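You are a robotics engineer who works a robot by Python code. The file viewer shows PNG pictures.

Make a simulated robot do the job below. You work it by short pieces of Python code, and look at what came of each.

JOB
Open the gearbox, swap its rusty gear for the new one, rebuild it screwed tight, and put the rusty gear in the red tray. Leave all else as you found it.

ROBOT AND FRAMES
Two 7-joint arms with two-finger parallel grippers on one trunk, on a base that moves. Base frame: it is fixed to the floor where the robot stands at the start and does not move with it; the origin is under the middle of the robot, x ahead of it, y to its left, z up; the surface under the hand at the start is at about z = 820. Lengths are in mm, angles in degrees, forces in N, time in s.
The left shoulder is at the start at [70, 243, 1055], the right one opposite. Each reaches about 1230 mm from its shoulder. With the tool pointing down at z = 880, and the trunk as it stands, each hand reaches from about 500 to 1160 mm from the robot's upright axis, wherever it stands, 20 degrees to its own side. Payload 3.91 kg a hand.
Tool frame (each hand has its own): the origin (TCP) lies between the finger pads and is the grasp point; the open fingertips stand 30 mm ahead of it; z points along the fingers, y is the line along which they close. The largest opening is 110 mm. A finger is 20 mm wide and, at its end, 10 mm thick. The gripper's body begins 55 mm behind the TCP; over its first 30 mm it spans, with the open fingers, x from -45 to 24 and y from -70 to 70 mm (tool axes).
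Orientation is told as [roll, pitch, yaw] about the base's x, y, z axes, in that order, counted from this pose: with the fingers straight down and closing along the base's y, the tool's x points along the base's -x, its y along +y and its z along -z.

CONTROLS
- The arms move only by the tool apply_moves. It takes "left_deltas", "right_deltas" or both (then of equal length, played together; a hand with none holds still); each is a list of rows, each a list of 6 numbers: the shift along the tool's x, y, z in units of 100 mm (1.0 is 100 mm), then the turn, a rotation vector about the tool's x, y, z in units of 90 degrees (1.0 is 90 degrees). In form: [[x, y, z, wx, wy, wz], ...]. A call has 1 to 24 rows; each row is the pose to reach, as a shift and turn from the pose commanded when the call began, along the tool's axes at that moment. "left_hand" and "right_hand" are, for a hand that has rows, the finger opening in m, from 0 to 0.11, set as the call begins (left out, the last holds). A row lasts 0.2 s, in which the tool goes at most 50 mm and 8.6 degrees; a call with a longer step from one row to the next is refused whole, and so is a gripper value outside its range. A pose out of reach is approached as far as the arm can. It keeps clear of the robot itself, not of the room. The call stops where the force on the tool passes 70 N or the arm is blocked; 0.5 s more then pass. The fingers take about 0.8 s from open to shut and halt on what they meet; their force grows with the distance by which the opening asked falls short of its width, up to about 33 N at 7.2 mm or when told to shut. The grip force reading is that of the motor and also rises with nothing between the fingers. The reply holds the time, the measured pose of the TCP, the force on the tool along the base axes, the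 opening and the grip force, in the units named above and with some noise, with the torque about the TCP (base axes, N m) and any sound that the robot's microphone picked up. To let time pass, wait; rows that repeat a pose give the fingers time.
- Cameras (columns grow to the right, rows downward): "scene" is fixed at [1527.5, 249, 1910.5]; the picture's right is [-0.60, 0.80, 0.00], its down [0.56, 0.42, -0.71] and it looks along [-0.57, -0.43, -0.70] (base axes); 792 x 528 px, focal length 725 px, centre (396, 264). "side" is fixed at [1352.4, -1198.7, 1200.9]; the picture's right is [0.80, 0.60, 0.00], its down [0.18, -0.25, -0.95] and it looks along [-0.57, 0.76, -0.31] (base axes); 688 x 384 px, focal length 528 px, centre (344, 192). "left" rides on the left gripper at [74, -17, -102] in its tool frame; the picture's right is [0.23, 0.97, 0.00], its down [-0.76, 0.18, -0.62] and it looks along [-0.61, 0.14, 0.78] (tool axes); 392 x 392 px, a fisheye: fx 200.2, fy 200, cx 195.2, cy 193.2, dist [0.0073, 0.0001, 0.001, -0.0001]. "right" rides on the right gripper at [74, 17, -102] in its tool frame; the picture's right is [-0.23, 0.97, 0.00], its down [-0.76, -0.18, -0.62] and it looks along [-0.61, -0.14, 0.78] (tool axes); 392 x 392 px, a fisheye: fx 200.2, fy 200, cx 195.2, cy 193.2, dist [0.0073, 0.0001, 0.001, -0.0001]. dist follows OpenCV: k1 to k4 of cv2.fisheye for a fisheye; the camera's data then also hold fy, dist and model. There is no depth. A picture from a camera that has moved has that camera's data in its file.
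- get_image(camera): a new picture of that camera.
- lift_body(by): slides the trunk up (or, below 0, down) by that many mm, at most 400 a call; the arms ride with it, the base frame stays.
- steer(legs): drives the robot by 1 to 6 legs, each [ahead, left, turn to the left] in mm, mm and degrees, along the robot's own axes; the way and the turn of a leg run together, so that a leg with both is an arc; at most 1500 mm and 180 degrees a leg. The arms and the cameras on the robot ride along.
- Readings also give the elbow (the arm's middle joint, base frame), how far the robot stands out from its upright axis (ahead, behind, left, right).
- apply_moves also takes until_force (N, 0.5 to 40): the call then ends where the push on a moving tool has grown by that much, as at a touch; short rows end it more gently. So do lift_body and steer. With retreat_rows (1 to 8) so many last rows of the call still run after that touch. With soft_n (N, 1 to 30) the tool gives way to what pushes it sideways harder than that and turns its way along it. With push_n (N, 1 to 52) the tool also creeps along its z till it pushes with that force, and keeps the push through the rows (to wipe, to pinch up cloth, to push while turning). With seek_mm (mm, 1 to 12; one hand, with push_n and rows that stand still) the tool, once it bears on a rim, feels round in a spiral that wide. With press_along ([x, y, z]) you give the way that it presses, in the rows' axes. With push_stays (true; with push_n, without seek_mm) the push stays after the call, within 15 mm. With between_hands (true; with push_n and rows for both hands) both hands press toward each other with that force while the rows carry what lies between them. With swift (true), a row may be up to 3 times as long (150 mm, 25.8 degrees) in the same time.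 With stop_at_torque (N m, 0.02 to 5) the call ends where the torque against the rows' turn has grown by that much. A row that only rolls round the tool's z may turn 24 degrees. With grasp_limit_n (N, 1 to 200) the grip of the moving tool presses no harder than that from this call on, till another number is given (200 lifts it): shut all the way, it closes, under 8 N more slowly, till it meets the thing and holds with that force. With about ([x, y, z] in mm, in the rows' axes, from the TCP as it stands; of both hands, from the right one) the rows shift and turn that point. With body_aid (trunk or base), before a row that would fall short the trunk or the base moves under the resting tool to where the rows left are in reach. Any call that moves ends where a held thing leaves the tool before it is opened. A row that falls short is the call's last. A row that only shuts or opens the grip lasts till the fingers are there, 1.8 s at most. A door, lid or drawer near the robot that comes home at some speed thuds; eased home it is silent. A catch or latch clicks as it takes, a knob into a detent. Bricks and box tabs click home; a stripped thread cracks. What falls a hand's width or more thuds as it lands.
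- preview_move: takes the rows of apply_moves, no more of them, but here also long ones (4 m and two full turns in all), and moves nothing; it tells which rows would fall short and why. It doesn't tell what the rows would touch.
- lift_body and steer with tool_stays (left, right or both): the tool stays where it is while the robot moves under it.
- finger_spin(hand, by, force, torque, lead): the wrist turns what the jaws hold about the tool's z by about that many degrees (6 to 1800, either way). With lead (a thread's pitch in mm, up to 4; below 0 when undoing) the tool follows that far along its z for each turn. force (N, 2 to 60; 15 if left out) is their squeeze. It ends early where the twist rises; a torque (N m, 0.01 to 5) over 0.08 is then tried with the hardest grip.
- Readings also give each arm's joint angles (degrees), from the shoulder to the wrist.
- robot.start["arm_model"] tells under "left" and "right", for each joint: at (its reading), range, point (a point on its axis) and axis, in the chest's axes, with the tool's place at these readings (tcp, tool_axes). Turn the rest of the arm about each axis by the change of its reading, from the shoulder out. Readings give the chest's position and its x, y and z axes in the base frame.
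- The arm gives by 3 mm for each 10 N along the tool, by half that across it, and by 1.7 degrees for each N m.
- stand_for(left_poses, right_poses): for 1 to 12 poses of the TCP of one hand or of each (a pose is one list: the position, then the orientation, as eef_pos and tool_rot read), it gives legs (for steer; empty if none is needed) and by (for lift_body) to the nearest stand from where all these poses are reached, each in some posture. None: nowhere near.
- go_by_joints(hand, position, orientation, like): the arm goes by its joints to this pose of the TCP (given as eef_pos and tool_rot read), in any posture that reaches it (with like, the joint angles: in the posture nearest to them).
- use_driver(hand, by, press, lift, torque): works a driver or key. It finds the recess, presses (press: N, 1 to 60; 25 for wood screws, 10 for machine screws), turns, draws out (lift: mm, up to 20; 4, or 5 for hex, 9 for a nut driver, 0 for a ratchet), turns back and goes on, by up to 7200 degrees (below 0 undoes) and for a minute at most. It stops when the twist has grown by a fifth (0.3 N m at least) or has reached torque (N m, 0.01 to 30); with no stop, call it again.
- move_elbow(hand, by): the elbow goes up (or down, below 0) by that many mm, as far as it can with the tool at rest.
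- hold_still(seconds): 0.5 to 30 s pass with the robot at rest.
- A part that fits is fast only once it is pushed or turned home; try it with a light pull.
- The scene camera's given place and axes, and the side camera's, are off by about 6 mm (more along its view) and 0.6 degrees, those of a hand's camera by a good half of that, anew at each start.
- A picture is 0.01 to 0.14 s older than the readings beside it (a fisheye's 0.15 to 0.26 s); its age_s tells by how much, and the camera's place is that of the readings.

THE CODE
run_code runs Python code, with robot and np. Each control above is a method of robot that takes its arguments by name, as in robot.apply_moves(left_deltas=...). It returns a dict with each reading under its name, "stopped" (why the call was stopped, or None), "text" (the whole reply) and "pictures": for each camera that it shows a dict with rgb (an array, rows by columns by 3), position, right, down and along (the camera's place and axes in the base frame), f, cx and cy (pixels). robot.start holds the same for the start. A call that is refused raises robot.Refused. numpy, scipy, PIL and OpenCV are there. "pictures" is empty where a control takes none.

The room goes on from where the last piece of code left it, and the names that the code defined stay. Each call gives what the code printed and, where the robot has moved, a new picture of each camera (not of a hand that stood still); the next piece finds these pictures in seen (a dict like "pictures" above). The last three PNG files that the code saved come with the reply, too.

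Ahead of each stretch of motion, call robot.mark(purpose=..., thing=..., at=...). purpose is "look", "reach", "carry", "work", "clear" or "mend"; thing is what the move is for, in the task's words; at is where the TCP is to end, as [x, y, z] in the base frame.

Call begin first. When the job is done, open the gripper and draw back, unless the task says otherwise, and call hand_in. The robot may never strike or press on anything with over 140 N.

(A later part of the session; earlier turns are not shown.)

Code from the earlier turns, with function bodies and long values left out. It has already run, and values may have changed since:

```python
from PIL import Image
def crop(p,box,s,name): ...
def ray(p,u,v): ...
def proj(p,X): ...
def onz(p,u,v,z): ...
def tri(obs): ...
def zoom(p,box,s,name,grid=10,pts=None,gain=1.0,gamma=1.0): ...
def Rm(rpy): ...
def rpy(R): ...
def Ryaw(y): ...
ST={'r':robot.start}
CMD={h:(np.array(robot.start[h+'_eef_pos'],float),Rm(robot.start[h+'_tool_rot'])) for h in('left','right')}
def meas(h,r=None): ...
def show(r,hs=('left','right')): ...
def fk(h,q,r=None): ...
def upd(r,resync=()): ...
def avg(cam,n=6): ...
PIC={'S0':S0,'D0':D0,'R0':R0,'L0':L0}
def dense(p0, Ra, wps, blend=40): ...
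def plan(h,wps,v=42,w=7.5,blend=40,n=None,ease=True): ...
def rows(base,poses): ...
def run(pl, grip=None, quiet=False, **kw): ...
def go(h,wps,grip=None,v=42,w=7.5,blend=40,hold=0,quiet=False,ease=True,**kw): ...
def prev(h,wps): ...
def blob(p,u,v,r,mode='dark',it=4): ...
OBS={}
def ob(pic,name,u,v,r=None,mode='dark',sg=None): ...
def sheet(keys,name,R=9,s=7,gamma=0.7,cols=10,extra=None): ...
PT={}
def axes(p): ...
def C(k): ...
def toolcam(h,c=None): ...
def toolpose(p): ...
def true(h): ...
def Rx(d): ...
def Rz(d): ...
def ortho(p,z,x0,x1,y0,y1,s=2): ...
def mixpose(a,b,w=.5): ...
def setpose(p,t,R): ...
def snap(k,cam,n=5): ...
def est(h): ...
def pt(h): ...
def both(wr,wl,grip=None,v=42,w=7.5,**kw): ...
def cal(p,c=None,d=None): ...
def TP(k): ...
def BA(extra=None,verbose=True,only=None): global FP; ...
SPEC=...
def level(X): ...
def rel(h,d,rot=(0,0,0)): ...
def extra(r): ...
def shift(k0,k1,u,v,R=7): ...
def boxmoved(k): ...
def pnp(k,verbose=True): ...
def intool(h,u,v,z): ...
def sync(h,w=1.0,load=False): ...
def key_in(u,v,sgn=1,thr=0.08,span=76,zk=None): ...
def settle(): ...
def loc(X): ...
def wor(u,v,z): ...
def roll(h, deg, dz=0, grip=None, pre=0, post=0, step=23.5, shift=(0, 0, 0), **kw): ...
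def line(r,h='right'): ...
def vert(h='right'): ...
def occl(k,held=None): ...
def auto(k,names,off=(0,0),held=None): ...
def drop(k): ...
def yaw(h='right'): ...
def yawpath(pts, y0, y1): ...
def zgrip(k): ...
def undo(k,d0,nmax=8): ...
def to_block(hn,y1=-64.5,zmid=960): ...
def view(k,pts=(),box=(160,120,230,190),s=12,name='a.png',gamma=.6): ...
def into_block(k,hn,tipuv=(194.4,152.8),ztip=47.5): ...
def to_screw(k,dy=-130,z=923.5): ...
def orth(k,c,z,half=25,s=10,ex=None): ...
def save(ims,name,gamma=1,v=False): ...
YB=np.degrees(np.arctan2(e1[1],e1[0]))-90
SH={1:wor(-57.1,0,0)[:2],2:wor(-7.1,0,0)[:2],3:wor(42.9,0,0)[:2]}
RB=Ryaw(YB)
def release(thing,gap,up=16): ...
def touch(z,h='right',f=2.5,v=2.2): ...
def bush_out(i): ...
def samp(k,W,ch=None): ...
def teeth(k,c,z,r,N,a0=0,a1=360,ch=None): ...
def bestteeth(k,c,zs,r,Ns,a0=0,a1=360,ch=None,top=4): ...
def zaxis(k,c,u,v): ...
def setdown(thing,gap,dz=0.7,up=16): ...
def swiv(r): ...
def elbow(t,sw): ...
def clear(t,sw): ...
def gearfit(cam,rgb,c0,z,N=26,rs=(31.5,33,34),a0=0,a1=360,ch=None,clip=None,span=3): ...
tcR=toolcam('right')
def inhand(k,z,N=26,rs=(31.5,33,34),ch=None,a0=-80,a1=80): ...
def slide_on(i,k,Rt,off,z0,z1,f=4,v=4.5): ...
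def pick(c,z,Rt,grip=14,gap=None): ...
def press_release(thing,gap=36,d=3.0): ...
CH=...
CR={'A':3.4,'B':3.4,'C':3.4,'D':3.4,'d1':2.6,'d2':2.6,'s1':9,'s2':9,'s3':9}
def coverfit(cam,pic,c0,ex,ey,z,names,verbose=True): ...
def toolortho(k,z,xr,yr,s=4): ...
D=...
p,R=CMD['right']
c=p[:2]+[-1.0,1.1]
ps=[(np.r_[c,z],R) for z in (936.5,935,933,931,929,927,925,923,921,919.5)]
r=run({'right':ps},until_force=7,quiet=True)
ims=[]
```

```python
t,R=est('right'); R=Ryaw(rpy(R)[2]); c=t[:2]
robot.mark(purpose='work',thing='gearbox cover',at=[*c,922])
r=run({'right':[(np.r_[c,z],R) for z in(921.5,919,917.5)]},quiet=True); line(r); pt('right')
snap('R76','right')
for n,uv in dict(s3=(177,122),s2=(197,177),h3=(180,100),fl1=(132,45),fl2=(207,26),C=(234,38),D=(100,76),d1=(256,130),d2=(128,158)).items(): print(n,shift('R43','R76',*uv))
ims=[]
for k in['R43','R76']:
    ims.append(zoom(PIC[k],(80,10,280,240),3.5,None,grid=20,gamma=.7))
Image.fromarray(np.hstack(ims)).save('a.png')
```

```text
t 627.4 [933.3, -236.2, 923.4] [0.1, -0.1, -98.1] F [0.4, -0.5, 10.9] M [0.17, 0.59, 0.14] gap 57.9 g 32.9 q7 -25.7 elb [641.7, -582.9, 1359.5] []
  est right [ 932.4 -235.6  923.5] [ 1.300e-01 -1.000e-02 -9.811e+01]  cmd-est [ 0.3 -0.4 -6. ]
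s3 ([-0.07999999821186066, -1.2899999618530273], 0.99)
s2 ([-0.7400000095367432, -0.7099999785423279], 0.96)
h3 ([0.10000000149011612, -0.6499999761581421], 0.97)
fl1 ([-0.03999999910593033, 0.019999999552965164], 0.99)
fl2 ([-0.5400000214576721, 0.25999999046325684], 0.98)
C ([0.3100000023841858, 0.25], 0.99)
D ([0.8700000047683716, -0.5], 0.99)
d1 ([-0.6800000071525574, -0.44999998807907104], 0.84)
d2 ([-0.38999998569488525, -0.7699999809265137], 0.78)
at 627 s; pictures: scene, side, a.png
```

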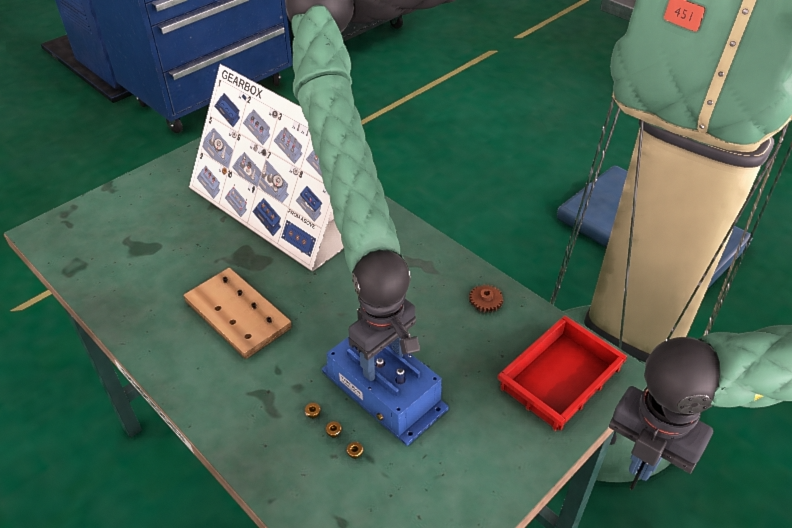

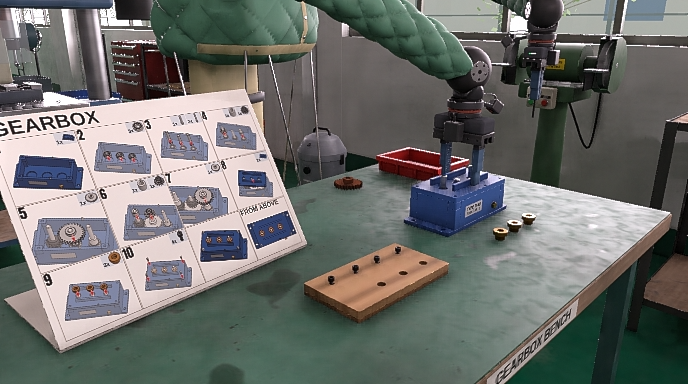

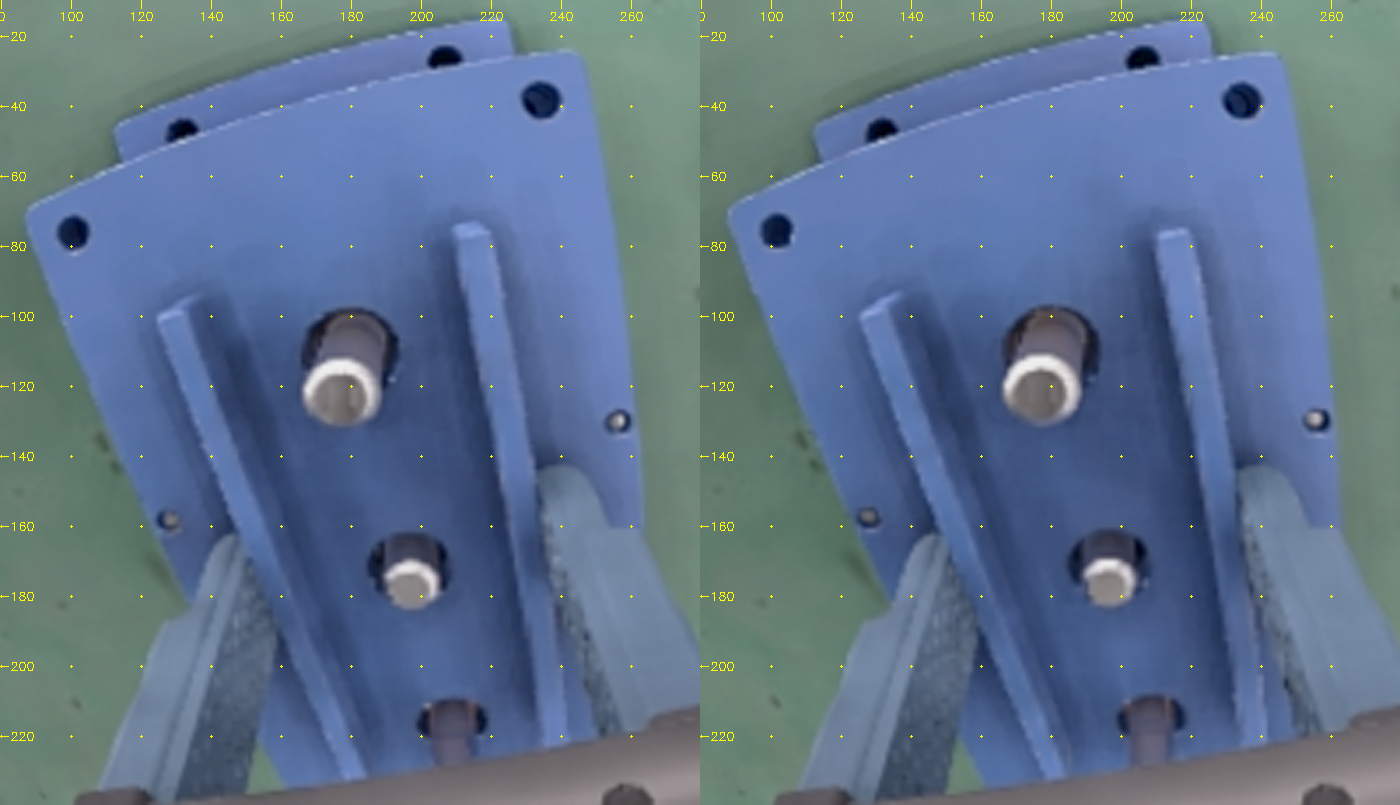

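```python
print([k for k in PIC if k[0] in 'SD'])
snap('D76','side',12); snap('S76','scene',12)
```

```text
['S0', 'D0', 'S2', 'D2', 'S4', 'D4', 'S8', 'D8', 'S11', 'D11', 'S12', 'D12', 'D23', 'D25', 'D26', 'D27', 'D28', 'D29', 'D38', 'D39', 'D39b', 'D44', 'S45', 'S46', 'D46', 'D48', 'S49', 'D52', 'D56', 'S57', 'S58', 'D58', 'S59', 'S63', 'S64', 'S67', 'S68', 'S70', 'S71', 'D71', 'S74', 'D74']
at 627 s; pictures: none, as the robot has not moved
```

```python
ims=[zoom(PIC[k],(400,160,515,242),6,None,grid=10,gamma=.7) for k in['D0','D39b','D74','D76']]
Image.fromarray(np.vstack([np.hstack(ims[:2]),np.hstack(ims[2:])])).save('a.png')
ims=[zoom(PIC[k],(315,330,455,450),5,None,grid=10,gamma=.7) for k in['S0','S76']]
Image.fromarray(np.hstack(ims)).save('b.png')
for n,uv in dict(cl=(412,187),cf=(441,196),cr=(503,178),label=(472,210),fl=(410,220)).items(): print(n,shift('D0','D76',*uv,R=5),shift('D39b','D76',*uv,R=5))
for n,uv in dict(cl=(326,353),cf=(400,417),cr=(440,378),label=(350,385),fl=(405,440)).items(): print(n,shift('S0','S76',*uv,R=5))
```

```text
cl ([-0.019999999552965164, 0.11999999731779099], 0.5) ([0.07999999821186066, 0.15000000596046448], 0.98)
cf ([0.20000000298023224, 0.05000000074505806], 0.99) ([-0.17000000178813934, 0.029999999329447746], 0.99)
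cr ([0.1599999964237213, 0.14000000059604645], 0.62) None
label ([0.07999999821186066, 0.10999999940395355], 0.92) ([0.009999999776482582, -0.019999999552965164], 1.0)
fl ([0.20000000298023224, -0.019999999552965164], 0.96) ([-0.10999999940395355, -0.09000000357627869], 0.99)
cl None
cf ([-0.09000000357627869, 0.07000000029802322], 0.87)
cr ([-1.350000023841858, 1.7999999523162842], 0.72)
label ([-0.2199999988079071, 0.20999999344348907], 0.9)
fl ([-0.10000000149011612, -0.07999999821186066], 0.88)
at 627 s; pictures: a.png, b.png
```

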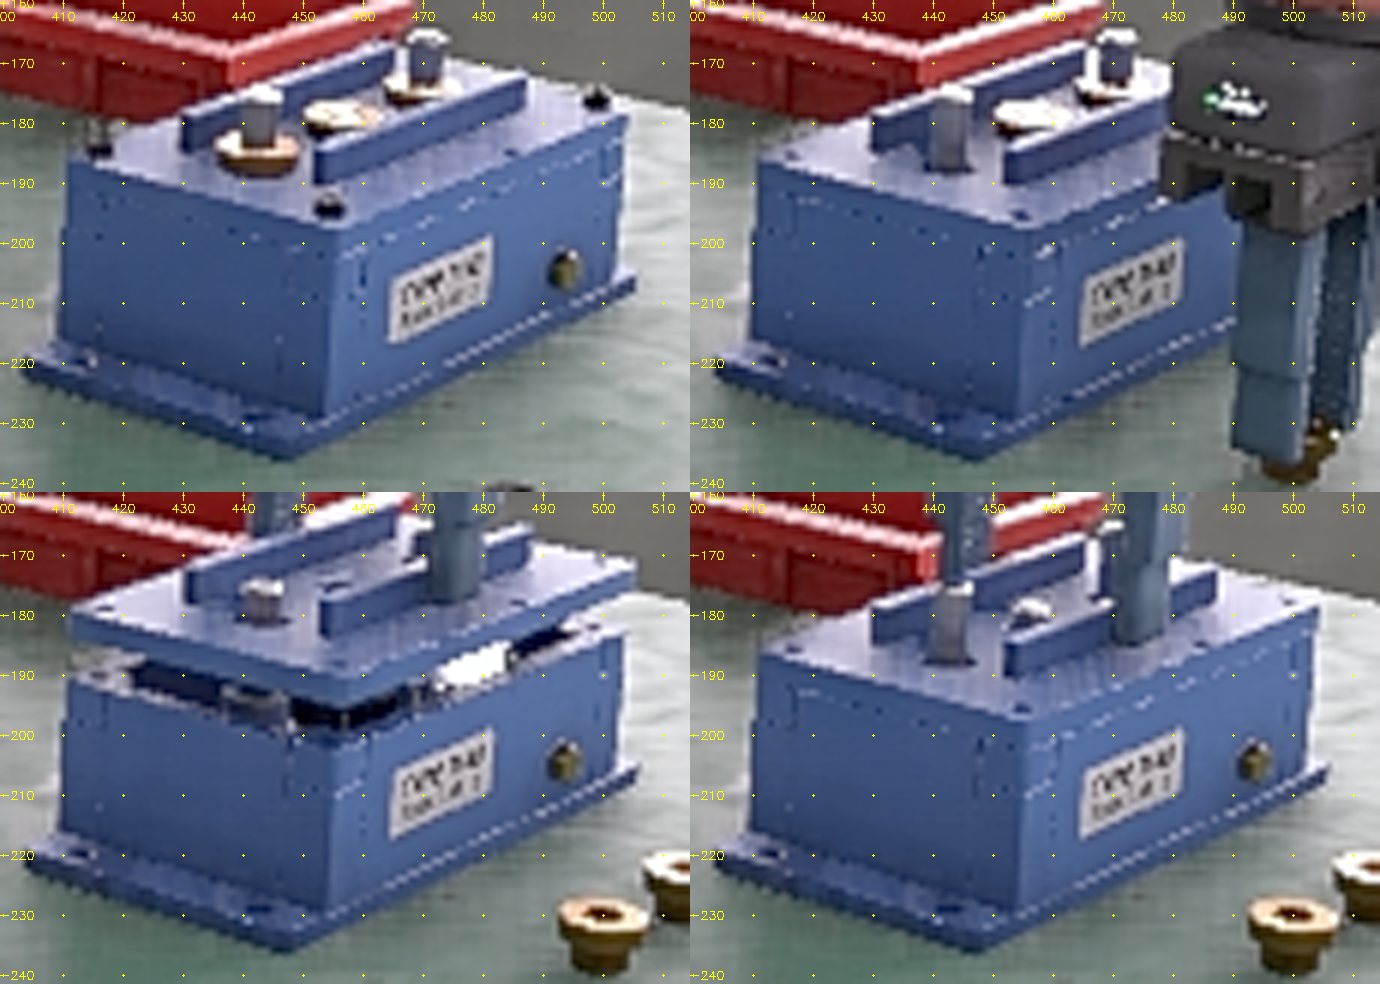

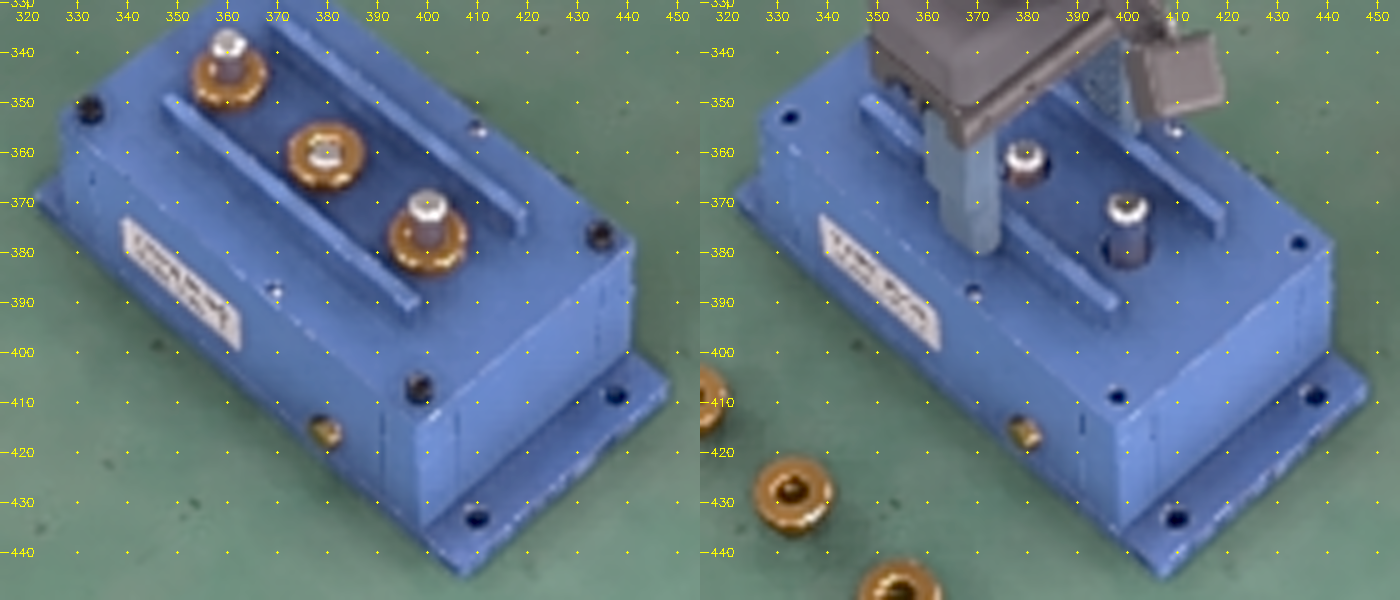

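```python
# bushing places from the last hand picture (relative to how they were set down)
for i,uv in {3:(301,59),2:(302,108),1:(301,150)}.items():
    u,v=blob(PIC['R74'],*uv,7,'darkr'); print(i,round(u,1),round(v,1),onz(C('R74'),u,v,838.3).round(1))
t,R=est('right'); R=Ryaw(rpy(R)[2]); c=t[:2]
robot.mark(purpose='clear',thing='gearbox cover',at=[*c,945])
r=run({'right':[(np.r_[c,922.5],R),(np.r_[c,923.5],R),(np.r_[c,927],R),(np.r_[c,945],R)]},{'right':72},quiet=True)
b=np.array([1063.8,-195.7])
robot.mark(purpose='reach',thing='bushing',at=[*b,861])
y0=yaw()
w=[(np.r_[c+(b-c)*0.04,964],R,8)]+yawpath([(np.r_[c+(b-c)*0.5,968],.42),(np.r_[b,935],.85),(np.r_[b,882],1)],y0,YB)
r=go('right',w,grip=37,w=8.3,quiet=True); r=settle(); line(r); pt('right')
snap('R77','right'); view('R77',[proj(C('R77'),[*b,838.3]),tcR(0) if False else (194.7,166.5)],box=(140,100,250,200),s=9)
```

```text
3 301.3 59.0 [1063.2 -194.5  838.3]
2 302.5 108.7 [1054.2 -248.9  838.3]
1 301.6 151.4 [1047.2 -302.9  838.3]
  t 632.2 [1062.3, -194.5, 882.0] [-0.1, 0.0, -8.4] F [0.7, 0.4, -0.1] M [0.02, 0.02, 0.0] gap 36.8 g 0.1 q7 -128.9 elb [694.1, -469.4, 1305.8] []
  est right [1062.  -194.5  881.9] [-0.07 -0.05 -8.37]  cmd-est [ 1.8 -1.2  0.1]
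at 632 s; pictures: scene, right, side, a.png
```

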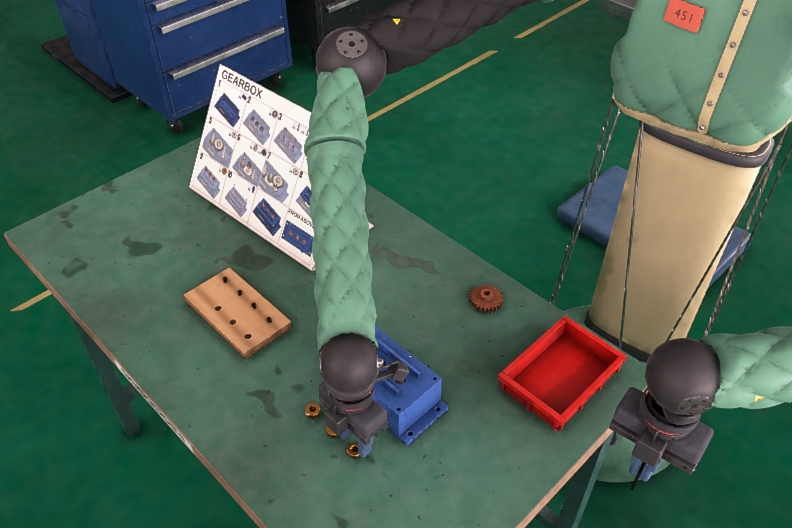

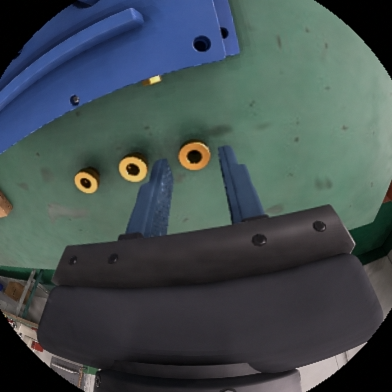

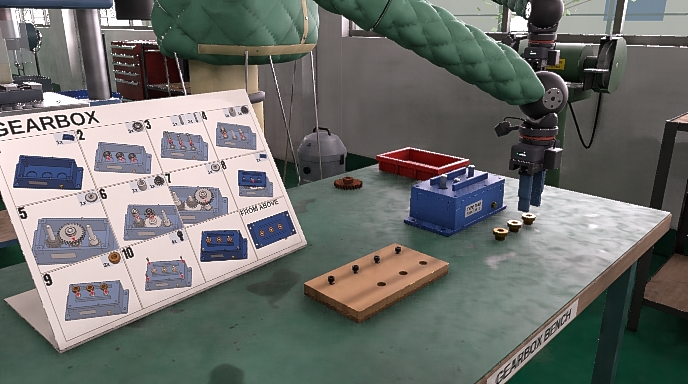

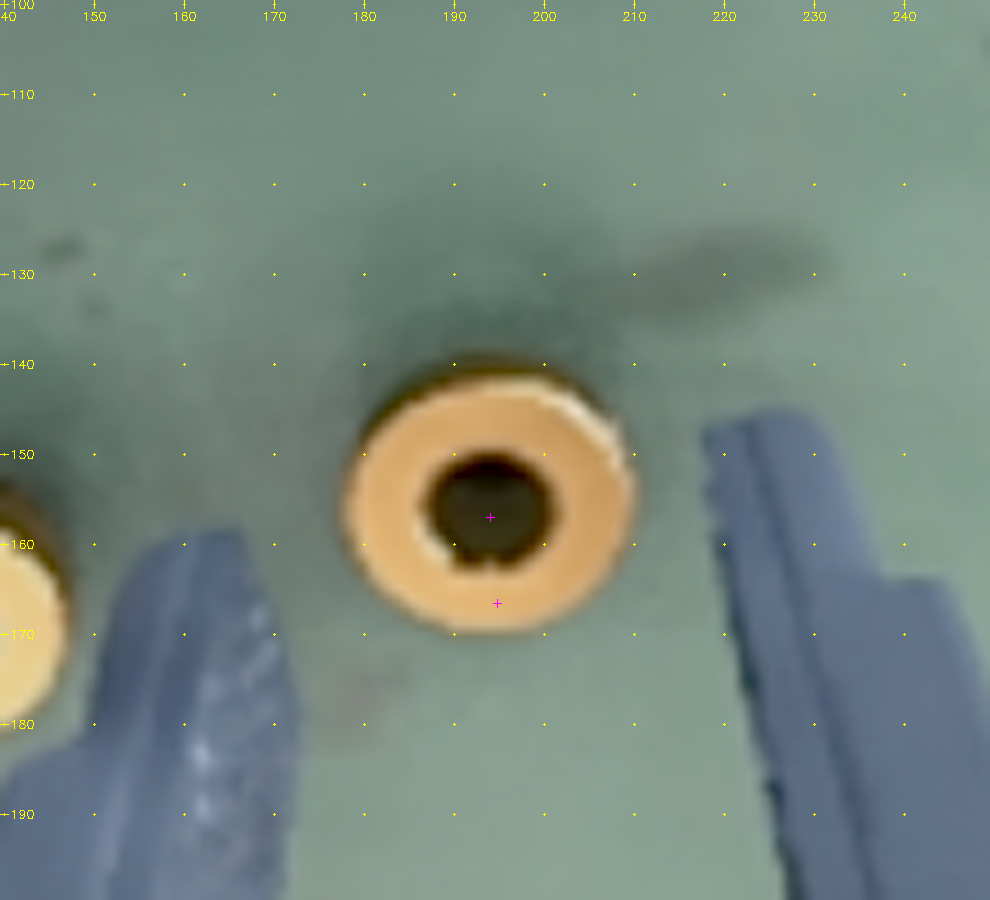

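```python
def bush_pick(i,k,uv):
    u,v=blob(PIC[k],*uv,9.5,'darkr'); X=onz(C(k),u,v,838.3); print('bush',round(u,1),round(v,1),X.round(1))
    CMD['right']=TP(k)
    pick(X[:2],861,RB,grip=18)
    s=np.array(SH[i]); zt=(900 if i==2 else 918.7)+40.7+6
    robot.mark(purpose='carry',thing='bushing',at=[*s,923.3])
    p=CMD['right'][0]
    w=[(np.r_[p[:2],935],RB,45),(np.r_[p[:2]+(s-p[:2])*.45,972],RB,30),(np.r_[s,974 if i!=2 else 968],RB,12),(np.r_[s,zt],RB)]
    r=go('right',w,quiet=True); r=settle(); line(r); pt('right')
bush_pick(3,'R77',(194,156.2))
snap('R78','right'); 
view('R78',[proj(C('R78'),[*SH[3],918.7]),proj(C('R78'),[*SH[3],892.3])],box=(140,100,250,200),s=9)
```

```text
bush 194.1 156.2 [1063.2 -195.3  838.3]
  t 635.7 [1064.2, -197.3, 860.7] [0.2, -0.2, -7.9] F [0.0, 0.1, 0.1] M [-0.01, 0.0, -0.05] gap 24.3 g 32.2 q7 -130.3 elb [695.4, -464.0, 1294.9] []
  t 638.0 [937.3, -198.0, 963.8] [0.2, -0.2, -7.9] F [-0.1, -0.2, -0.3] M [0.01, 0.0, 0.02] gap 24.3 g 32.9 q7 -113.4 elb [657.2, -565.3, 1371.6] []
  est right [ 936.7 -197.1  964.6] [ 0.12 -0.14 -7.88]  cmd-est [0.4 2.1 0.8]
at 638 s; pictures: scene, right, side, a.png
```

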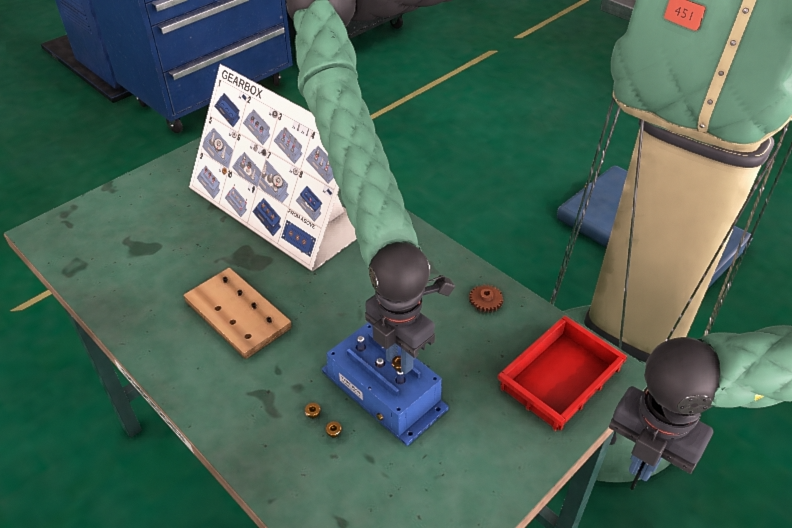

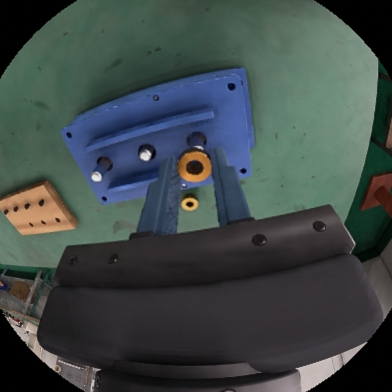

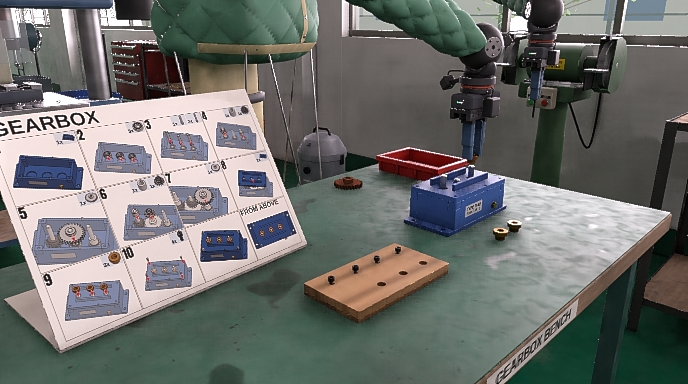

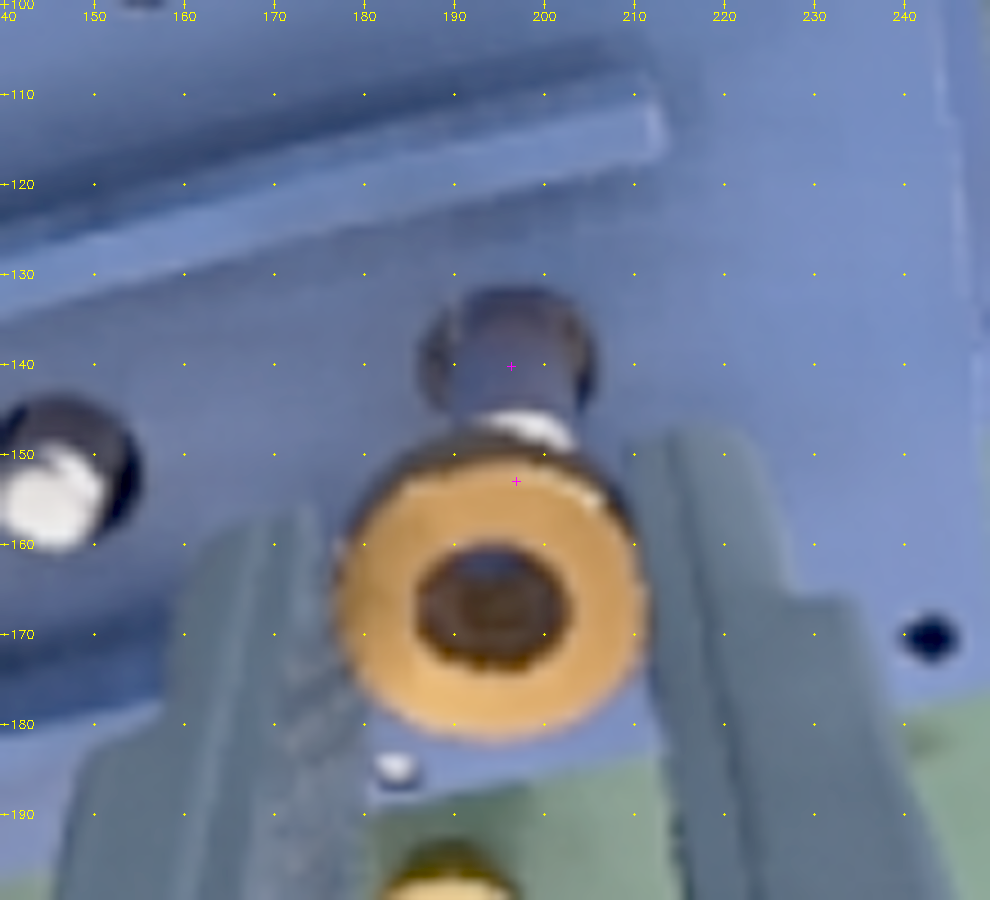

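```python
print(SPEC)
print(list(PT))
new=auto('R78',['foA','foB','foC','foD','h1','h2','h3','h4','H1','H2','H3','sp1','sp2','sp3','sp4','sp5'],held=(16,20,42)) ; print(new)
```

```text
{'h': (4, 'darkr', 0.25), 'H': (7.5, 'darkr', 0.25), 'sp': (2.6, 'dark', 0.35), 's': (5.6, 'darkb', 0.35), 'f': (4, 'darkb', 0.35), 'b': (13.5, 'orange', 0.3)}
['H1', 'H2', 'H3', 'fB', 'fC', 'fD', 'g', 'h1', 'h2', 'h3', 'h4', 'kl', 'ks', 'sA', 'sB', 'sC', 'sD', 'sp1', 'sp2', 'sp3', 'sp4', 'sp5', 't1', 't2', 't3', 'fA', 'b1', 'b2', 'b3', 'foA', 'foB', 'foC', 'foD', 'fhA', 'fhB', 'fhC', 'fhD']
[('R78', 'foA'), ('R78', 'foB'), ('R78', 'foD'), ('R78', 'h1'), ('R78', 'h2'), ('R78', 'h3'), ('R78', 'h4'), ('R78', 'H1'), ('R78', 'H2'), ('R78', 'H3'), ('R78', 'sp2'), ('R78', 'sp5')]
at 638 s; pictures: none, as the robot has not moved
```

```python
for n in['h1','h2','h3','h4']: OBS.pop(('R78',n),None)
ob('R78','foC',243,170.3,4.5,'darkb',.35)
t,R=pnp('R78'); print(t.round(2),rpy(R).round(2))
pts=[proj(C('R78'),[*SH[i],z]) for i,z in((1,918.7),(2,900),(3,918.7),(1,892.3),(2,892.3),(3,892.3))]+[proj(C('R78'),PT[n]) for n in('foA','foB','foC','foD')]
view('R78',pts,box=(60,70,260,210),s=7,gamma=.8)
u,v=blob(PIC['R78'],194.3,167,11.5,'darkr'); print(u,v,intool('right',u,v,22.7).round(2),intool('right',194.3,166.8,22.7))
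print(R.T@(np.r_[SH[3],918.7]-t))
```

```text
pnp R78 [-0.18 -0.48  0.22  0.04  0.02  0.02] {'sp2': [0.6, -1.1], 'sp5': [-2.8, 1.8]} 9
[ 936.51 -197.57  964.86] [ 0.16 -0.12 -7.86]
194.19910800562985 167.01188119054507 [ 1.   -0.11 22.7 ] [ 1.15703550e+00 -1.00844747e-03  2.27000000e+01]
[-0.10313333  2.4711332  46.1707591 ]
at 638 s; pictures: a.png
```

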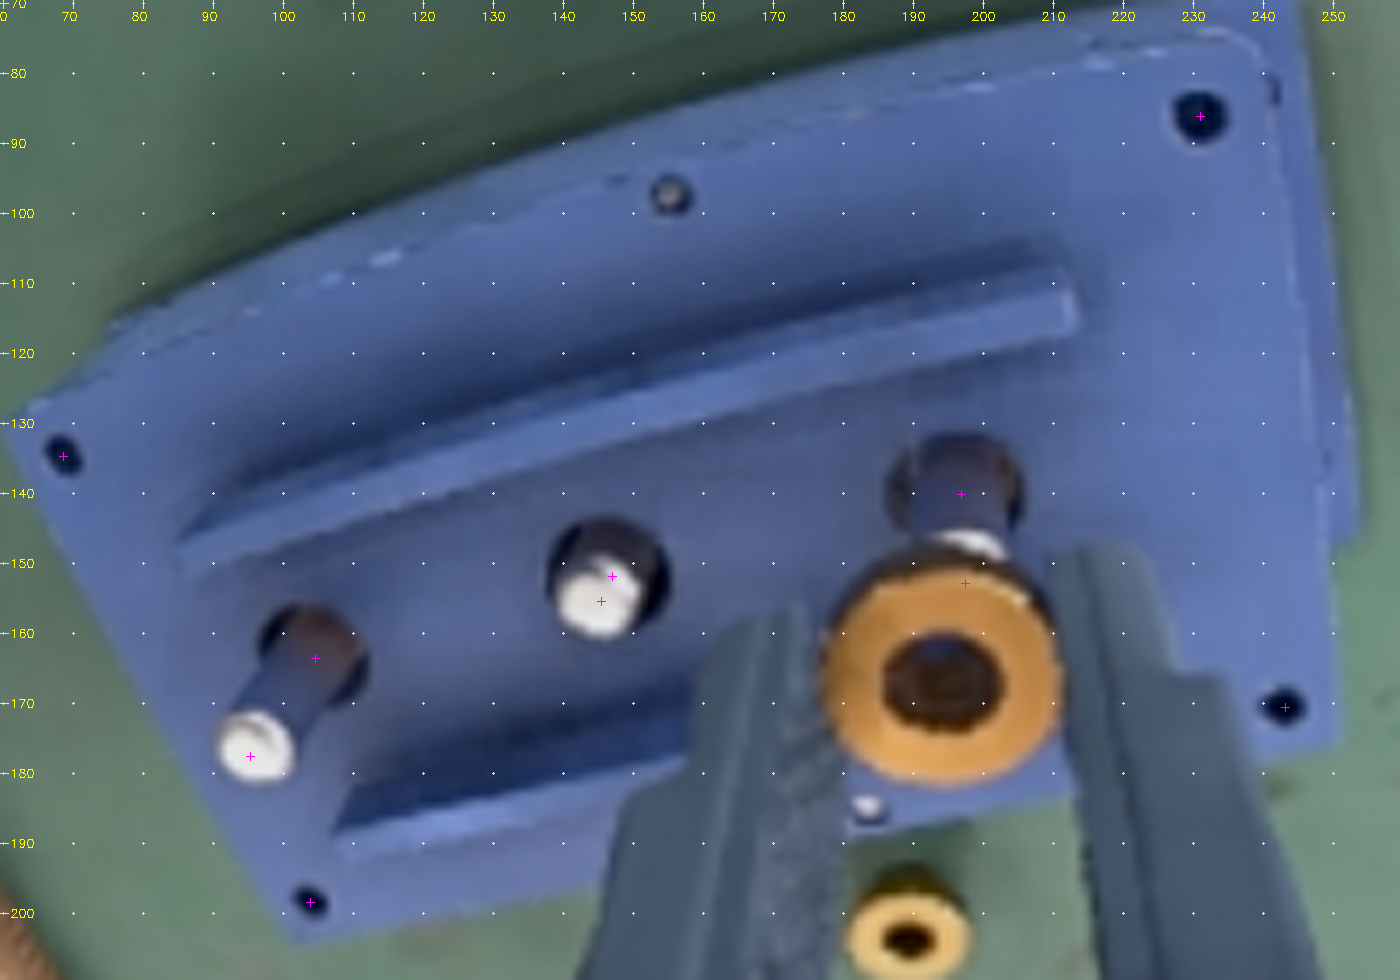

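```python
r=slide_on(3,'R78',RB,[0.9,-0.1],960.5,920,f=4,v=4.5)
snap('R79','right'); view('R79',[],box=(130,100,260,210),s=7,gamma=.8)
```

```text
t 640.8 [938.4, -195.2, 931.6] [0.2, -0.2, -7.9] F [-0.7, -0.2, -0.1] M [0.02, -0.02, 0.03] gap 24.3 g 32.5 q7 -113.5 elb [659.5, -558.3, 1356.3] ["stopped in row 11 (right hand): the force on the tool changed by as much as was asked; the commanded pose now lies on the row's line, as far along as the tool got"]
  est right [ 938.2 -195.1  932.3] [ 0.2  -0.2  -7.88]  cmd-est [-0.3  0.  -0.6]
at 641 s; pictures: scene, right, side, a.png
```

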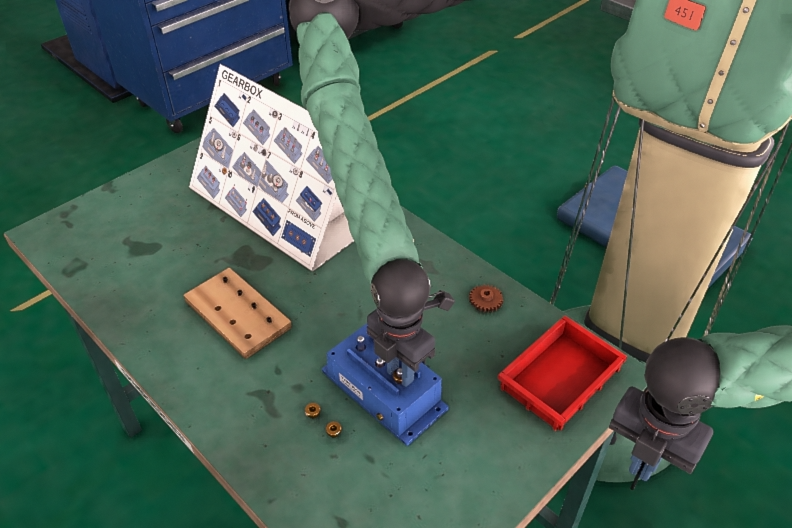

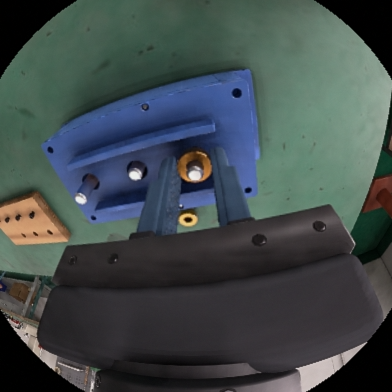

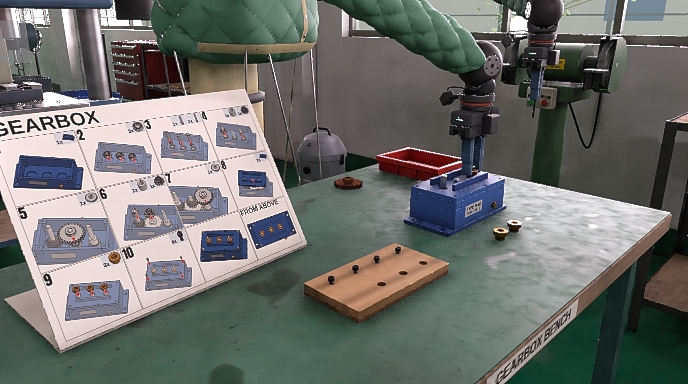

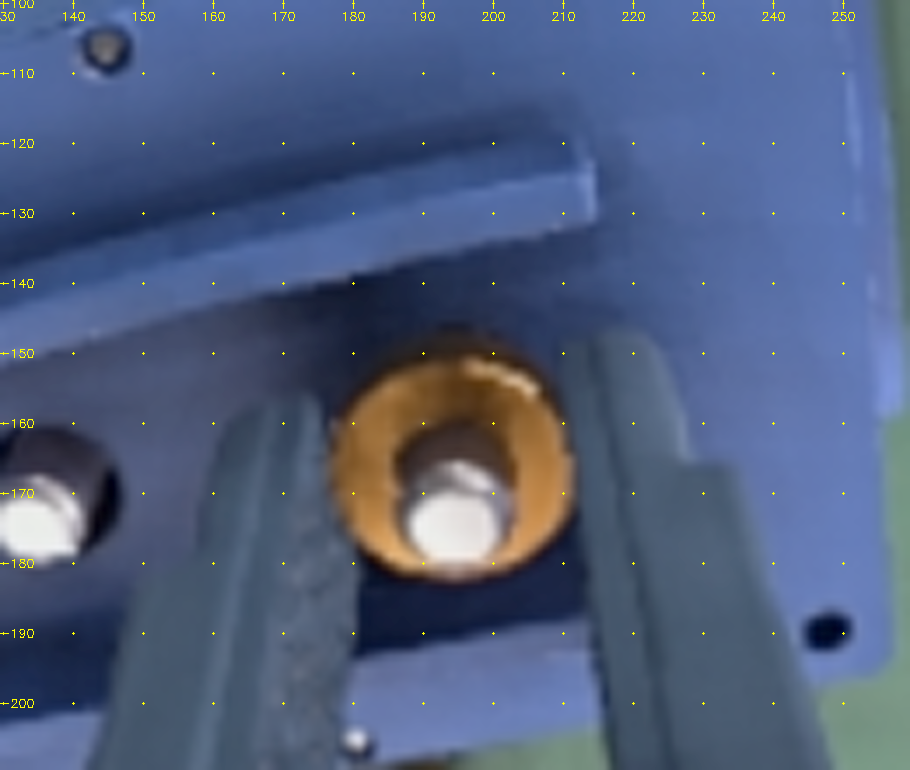

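```python
p,R=CMD['right']; c=p[:2]+[-0.5,0]
robot.mark(purpose='work',thing='bushing',at=[*c,923])
r=run({'right':[(np.r_[c,z],R) for z in(930,927.5,925,922.5,920,918)]},until_force=10,quiet=True); line(r); pt('right')
snap('R80','right'); view('R80',[],box=(130,100,260,210),s=7,gamma=.8)
```

```text
t 642.6 [937.1, -194.7, 922.5] [-0.2, -0.1, -8.0] F [1.4, -0.5, 1.3] M [-0.06, -0.09, -0.04] gap 24.3 g 32.5 q7 -113.4 elb [661.5, -554.4, 1350.4] ["stopped in row 6 (right hand): the force on the tool changed by as much as was asked; the commanded pose now lies on the row's line, as far along as the tool got"]
  est right [ 937.4 -194.5  923.5] [-0.19 -0.06 -8.  ]  cmd-est [-0.3 -0.2 -1. ]
at 643 s; pictures: scene, right, side, a.png
```

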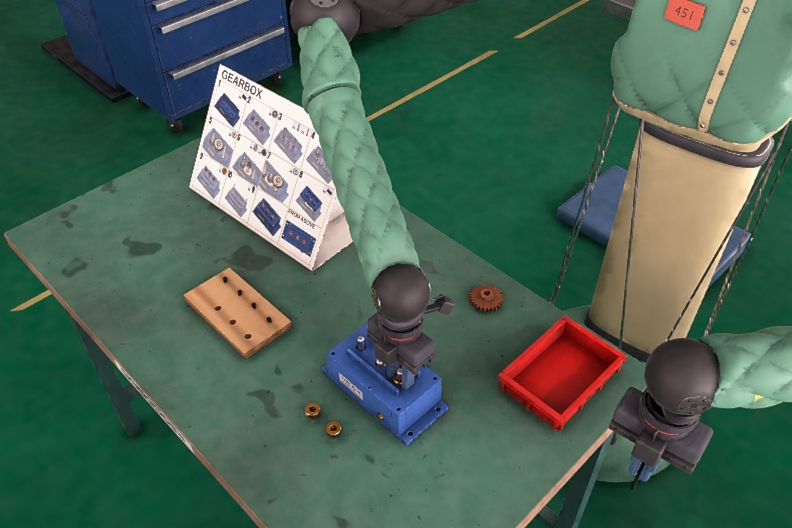

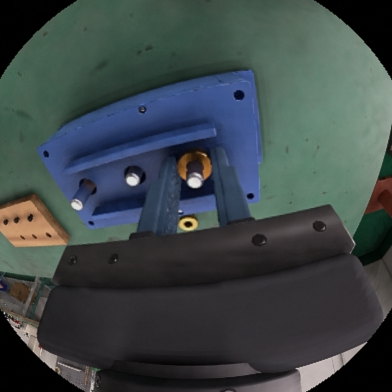

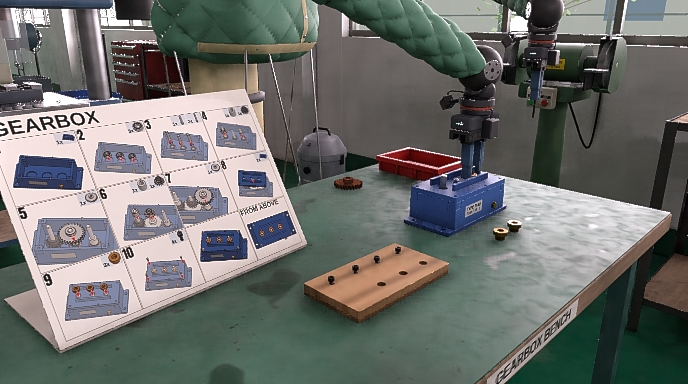

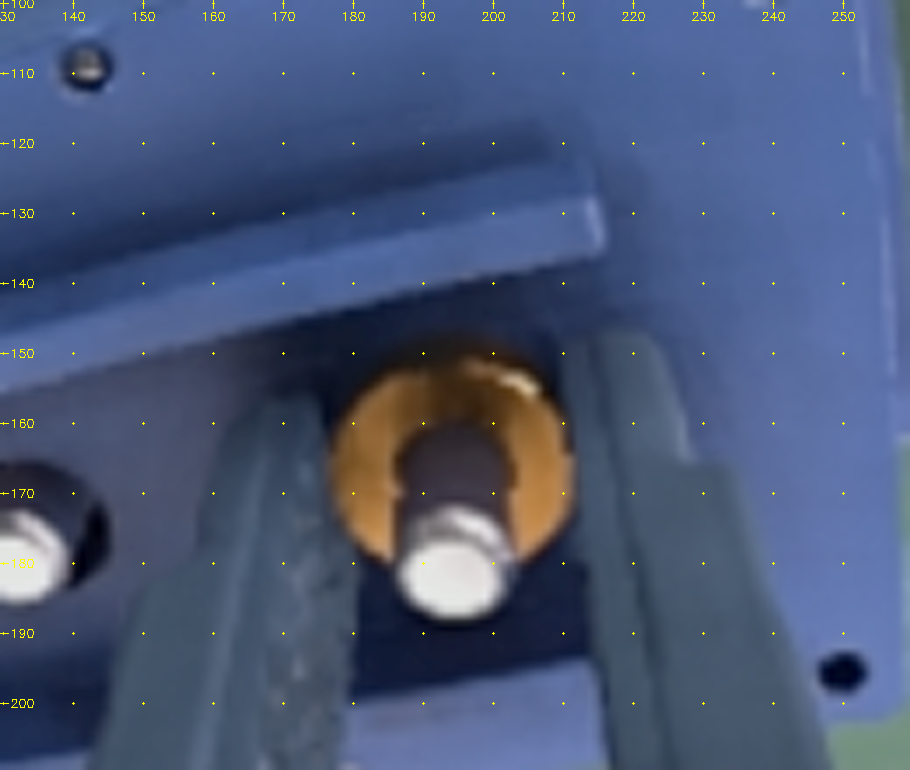

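```python
def bush_next(b):
    p,R=CMD['right']; p=p+[0,0,0.7]; b=np.array(b)
    robot.mark(purpose='clear',thing='bushing',at=list(p+[0,0,16]))
    run({'right':[(p,RB),(p+[0,0,1.5],RB),(p+[0,0,14],RB)]},{'right':37},quiet=True)
    robot.mark(purpose='reach',thing='bushing',at=[*b,861]); c=p[:2]
    w=[(np.r_[c+(b-c)*.05,960],RB,15),(np.r_[c+(b-c)*.55,960],RB,30),(np.r_[b,935],RB,30),(np.r_[b,882],RB)]
    r=go('right',w,quiet=True); r=settle(); line(r); pt('right')
bush_next((1055.0,-249.2))
snap('R81','right'); view('R81',[proj(C('R81'),[1055,-249.2,838.3])],box=(140,100,250,200),s=7,gamma=.8)
snap('D81','side',8)
ims=[zoom(PIC[k],(420,155,500,205),8,None,grid=10,gamma=.8) for k in['D0','D81']]
Image.fromarray(np.hstack(ims)).save('b.png')
```

```text
t 646.0 [1055.3, -249.3, 881.7] [0.2, 0.3, -7.9] F [-0.1, -0.3, 1.3] M [0.01, 0.01, 0.04] gap 36.5 g 0.1 q7 -132.0 elb [679.1, -506.5, 1309.7] []
  est right [1055.4 -249.1  882.8] [ 0.16  0.28 -7.88]  cmd-est [-0.4 -0.1 -0.8]
at 646 s; pictures: scene, right, side, a.png, b.png
```

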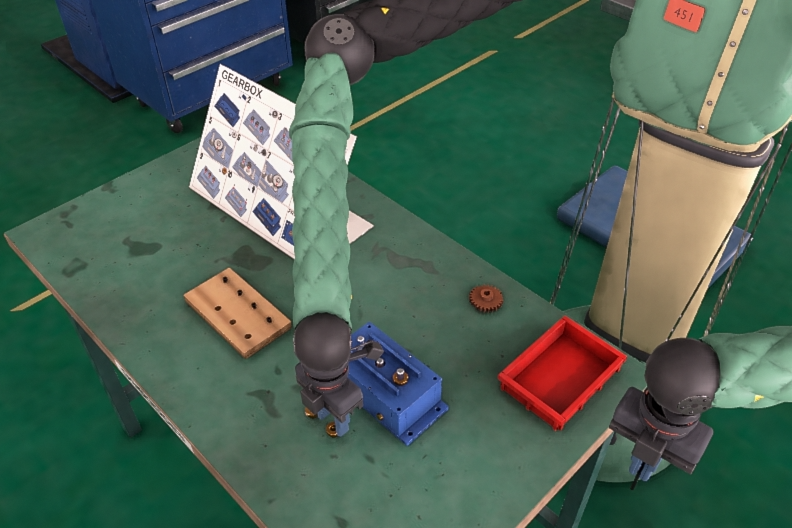

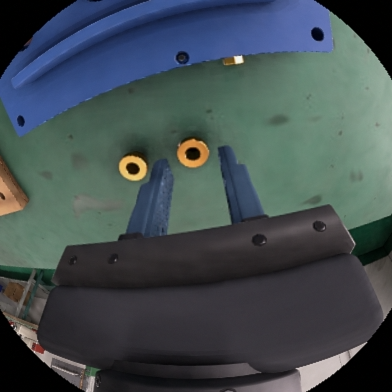

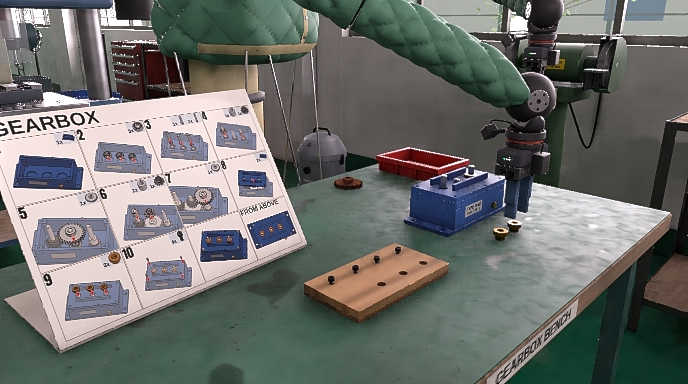

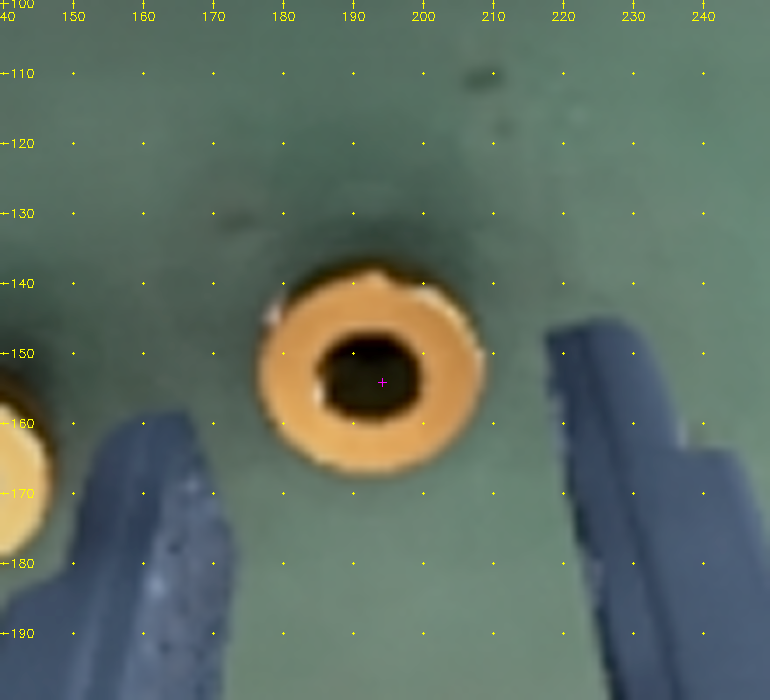

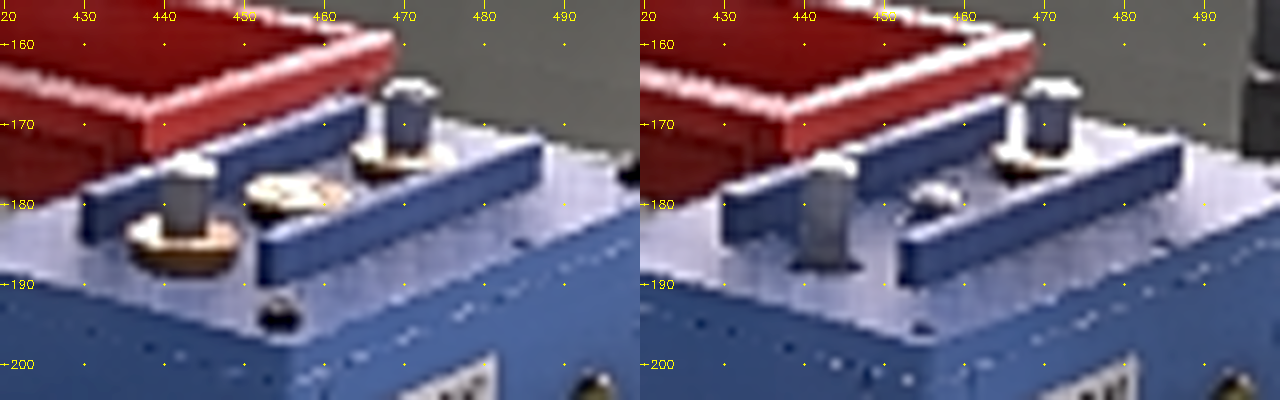

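```python
bush_pick(2,'R81',(192.4,153.3))
def bush_meas(k,i):
    snap(k,'right')
    new=auto(k,['foA','foB','foC','foD','H1','H2','H3'],held=(16,20,42))
    t,R=pnp(k); print(t.round(2),rpy(R).round(2),[n for _,n in new])
    u,v=blob(PIC[k],194.3,167,11.5,'darkr'); off=intool('right',u,v,22.7); print(round(u,2),round(v,2),off.round(2),(R.T@(np.r_[SH[i],918.7 if i!=2 else 900]-t)).round(2))
    pts=[proj(C(k),[*SH[j],z]) for j,z in((1,918.7),(2,900),(3,918.7),(i,892.3))]+[proj(C(k),PT[n]) for n in('foA','foB','foC','foD')]+[(u,v)]
    view(k,pts,box=(80,60,340,220),s=5.5,gamma=.8); return off[:2]
off=bush_meas('R82',2)
```

```text
bush 192.5 153.3 [1053.8 -250.1  838.3]
  t 649.0 [1053.9, -251.5, 859.5] [0.1, -0.2, -8.5] F [0.0, 0.1, -0.6] M [-0.02, 0.0, -0.05] gap 24.6 g 32.1 q7 -131.7 elb [678.9, -506.0, 1297.3] []
  t 652.0 [930.6, -244.6, 945.3] [0.1, -0.2, -8.5] F [-0.2, -0.1, 0.1] M [0.01, 0.0, 0.01] gap 24.6 g 32.0 q7 -115.5 elb [632.7, -592.9, 1365.1] []
  est right [ 930.6 -243.9  946.7] [ 0.16 -0.18 -8.4 ]  cmd-est [-0.6 -0.7  0. ]
  pnp R82 [-1.25 -0.88 -1.48  0.01  0.01  0.03] {} 7
[ 929.39 -244.73  945.2 ] [ 0.17 -0.17 -8.37] ['foA', 'foB', 'foC', 'foD', 'H1', 'H2', 'H3']
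194.43 168.1 [ 0.07 -0.16 22.7 ] [-0.52  0.16 45.2 ]
at 652 s; pictures: scene, right, side, a.png
```

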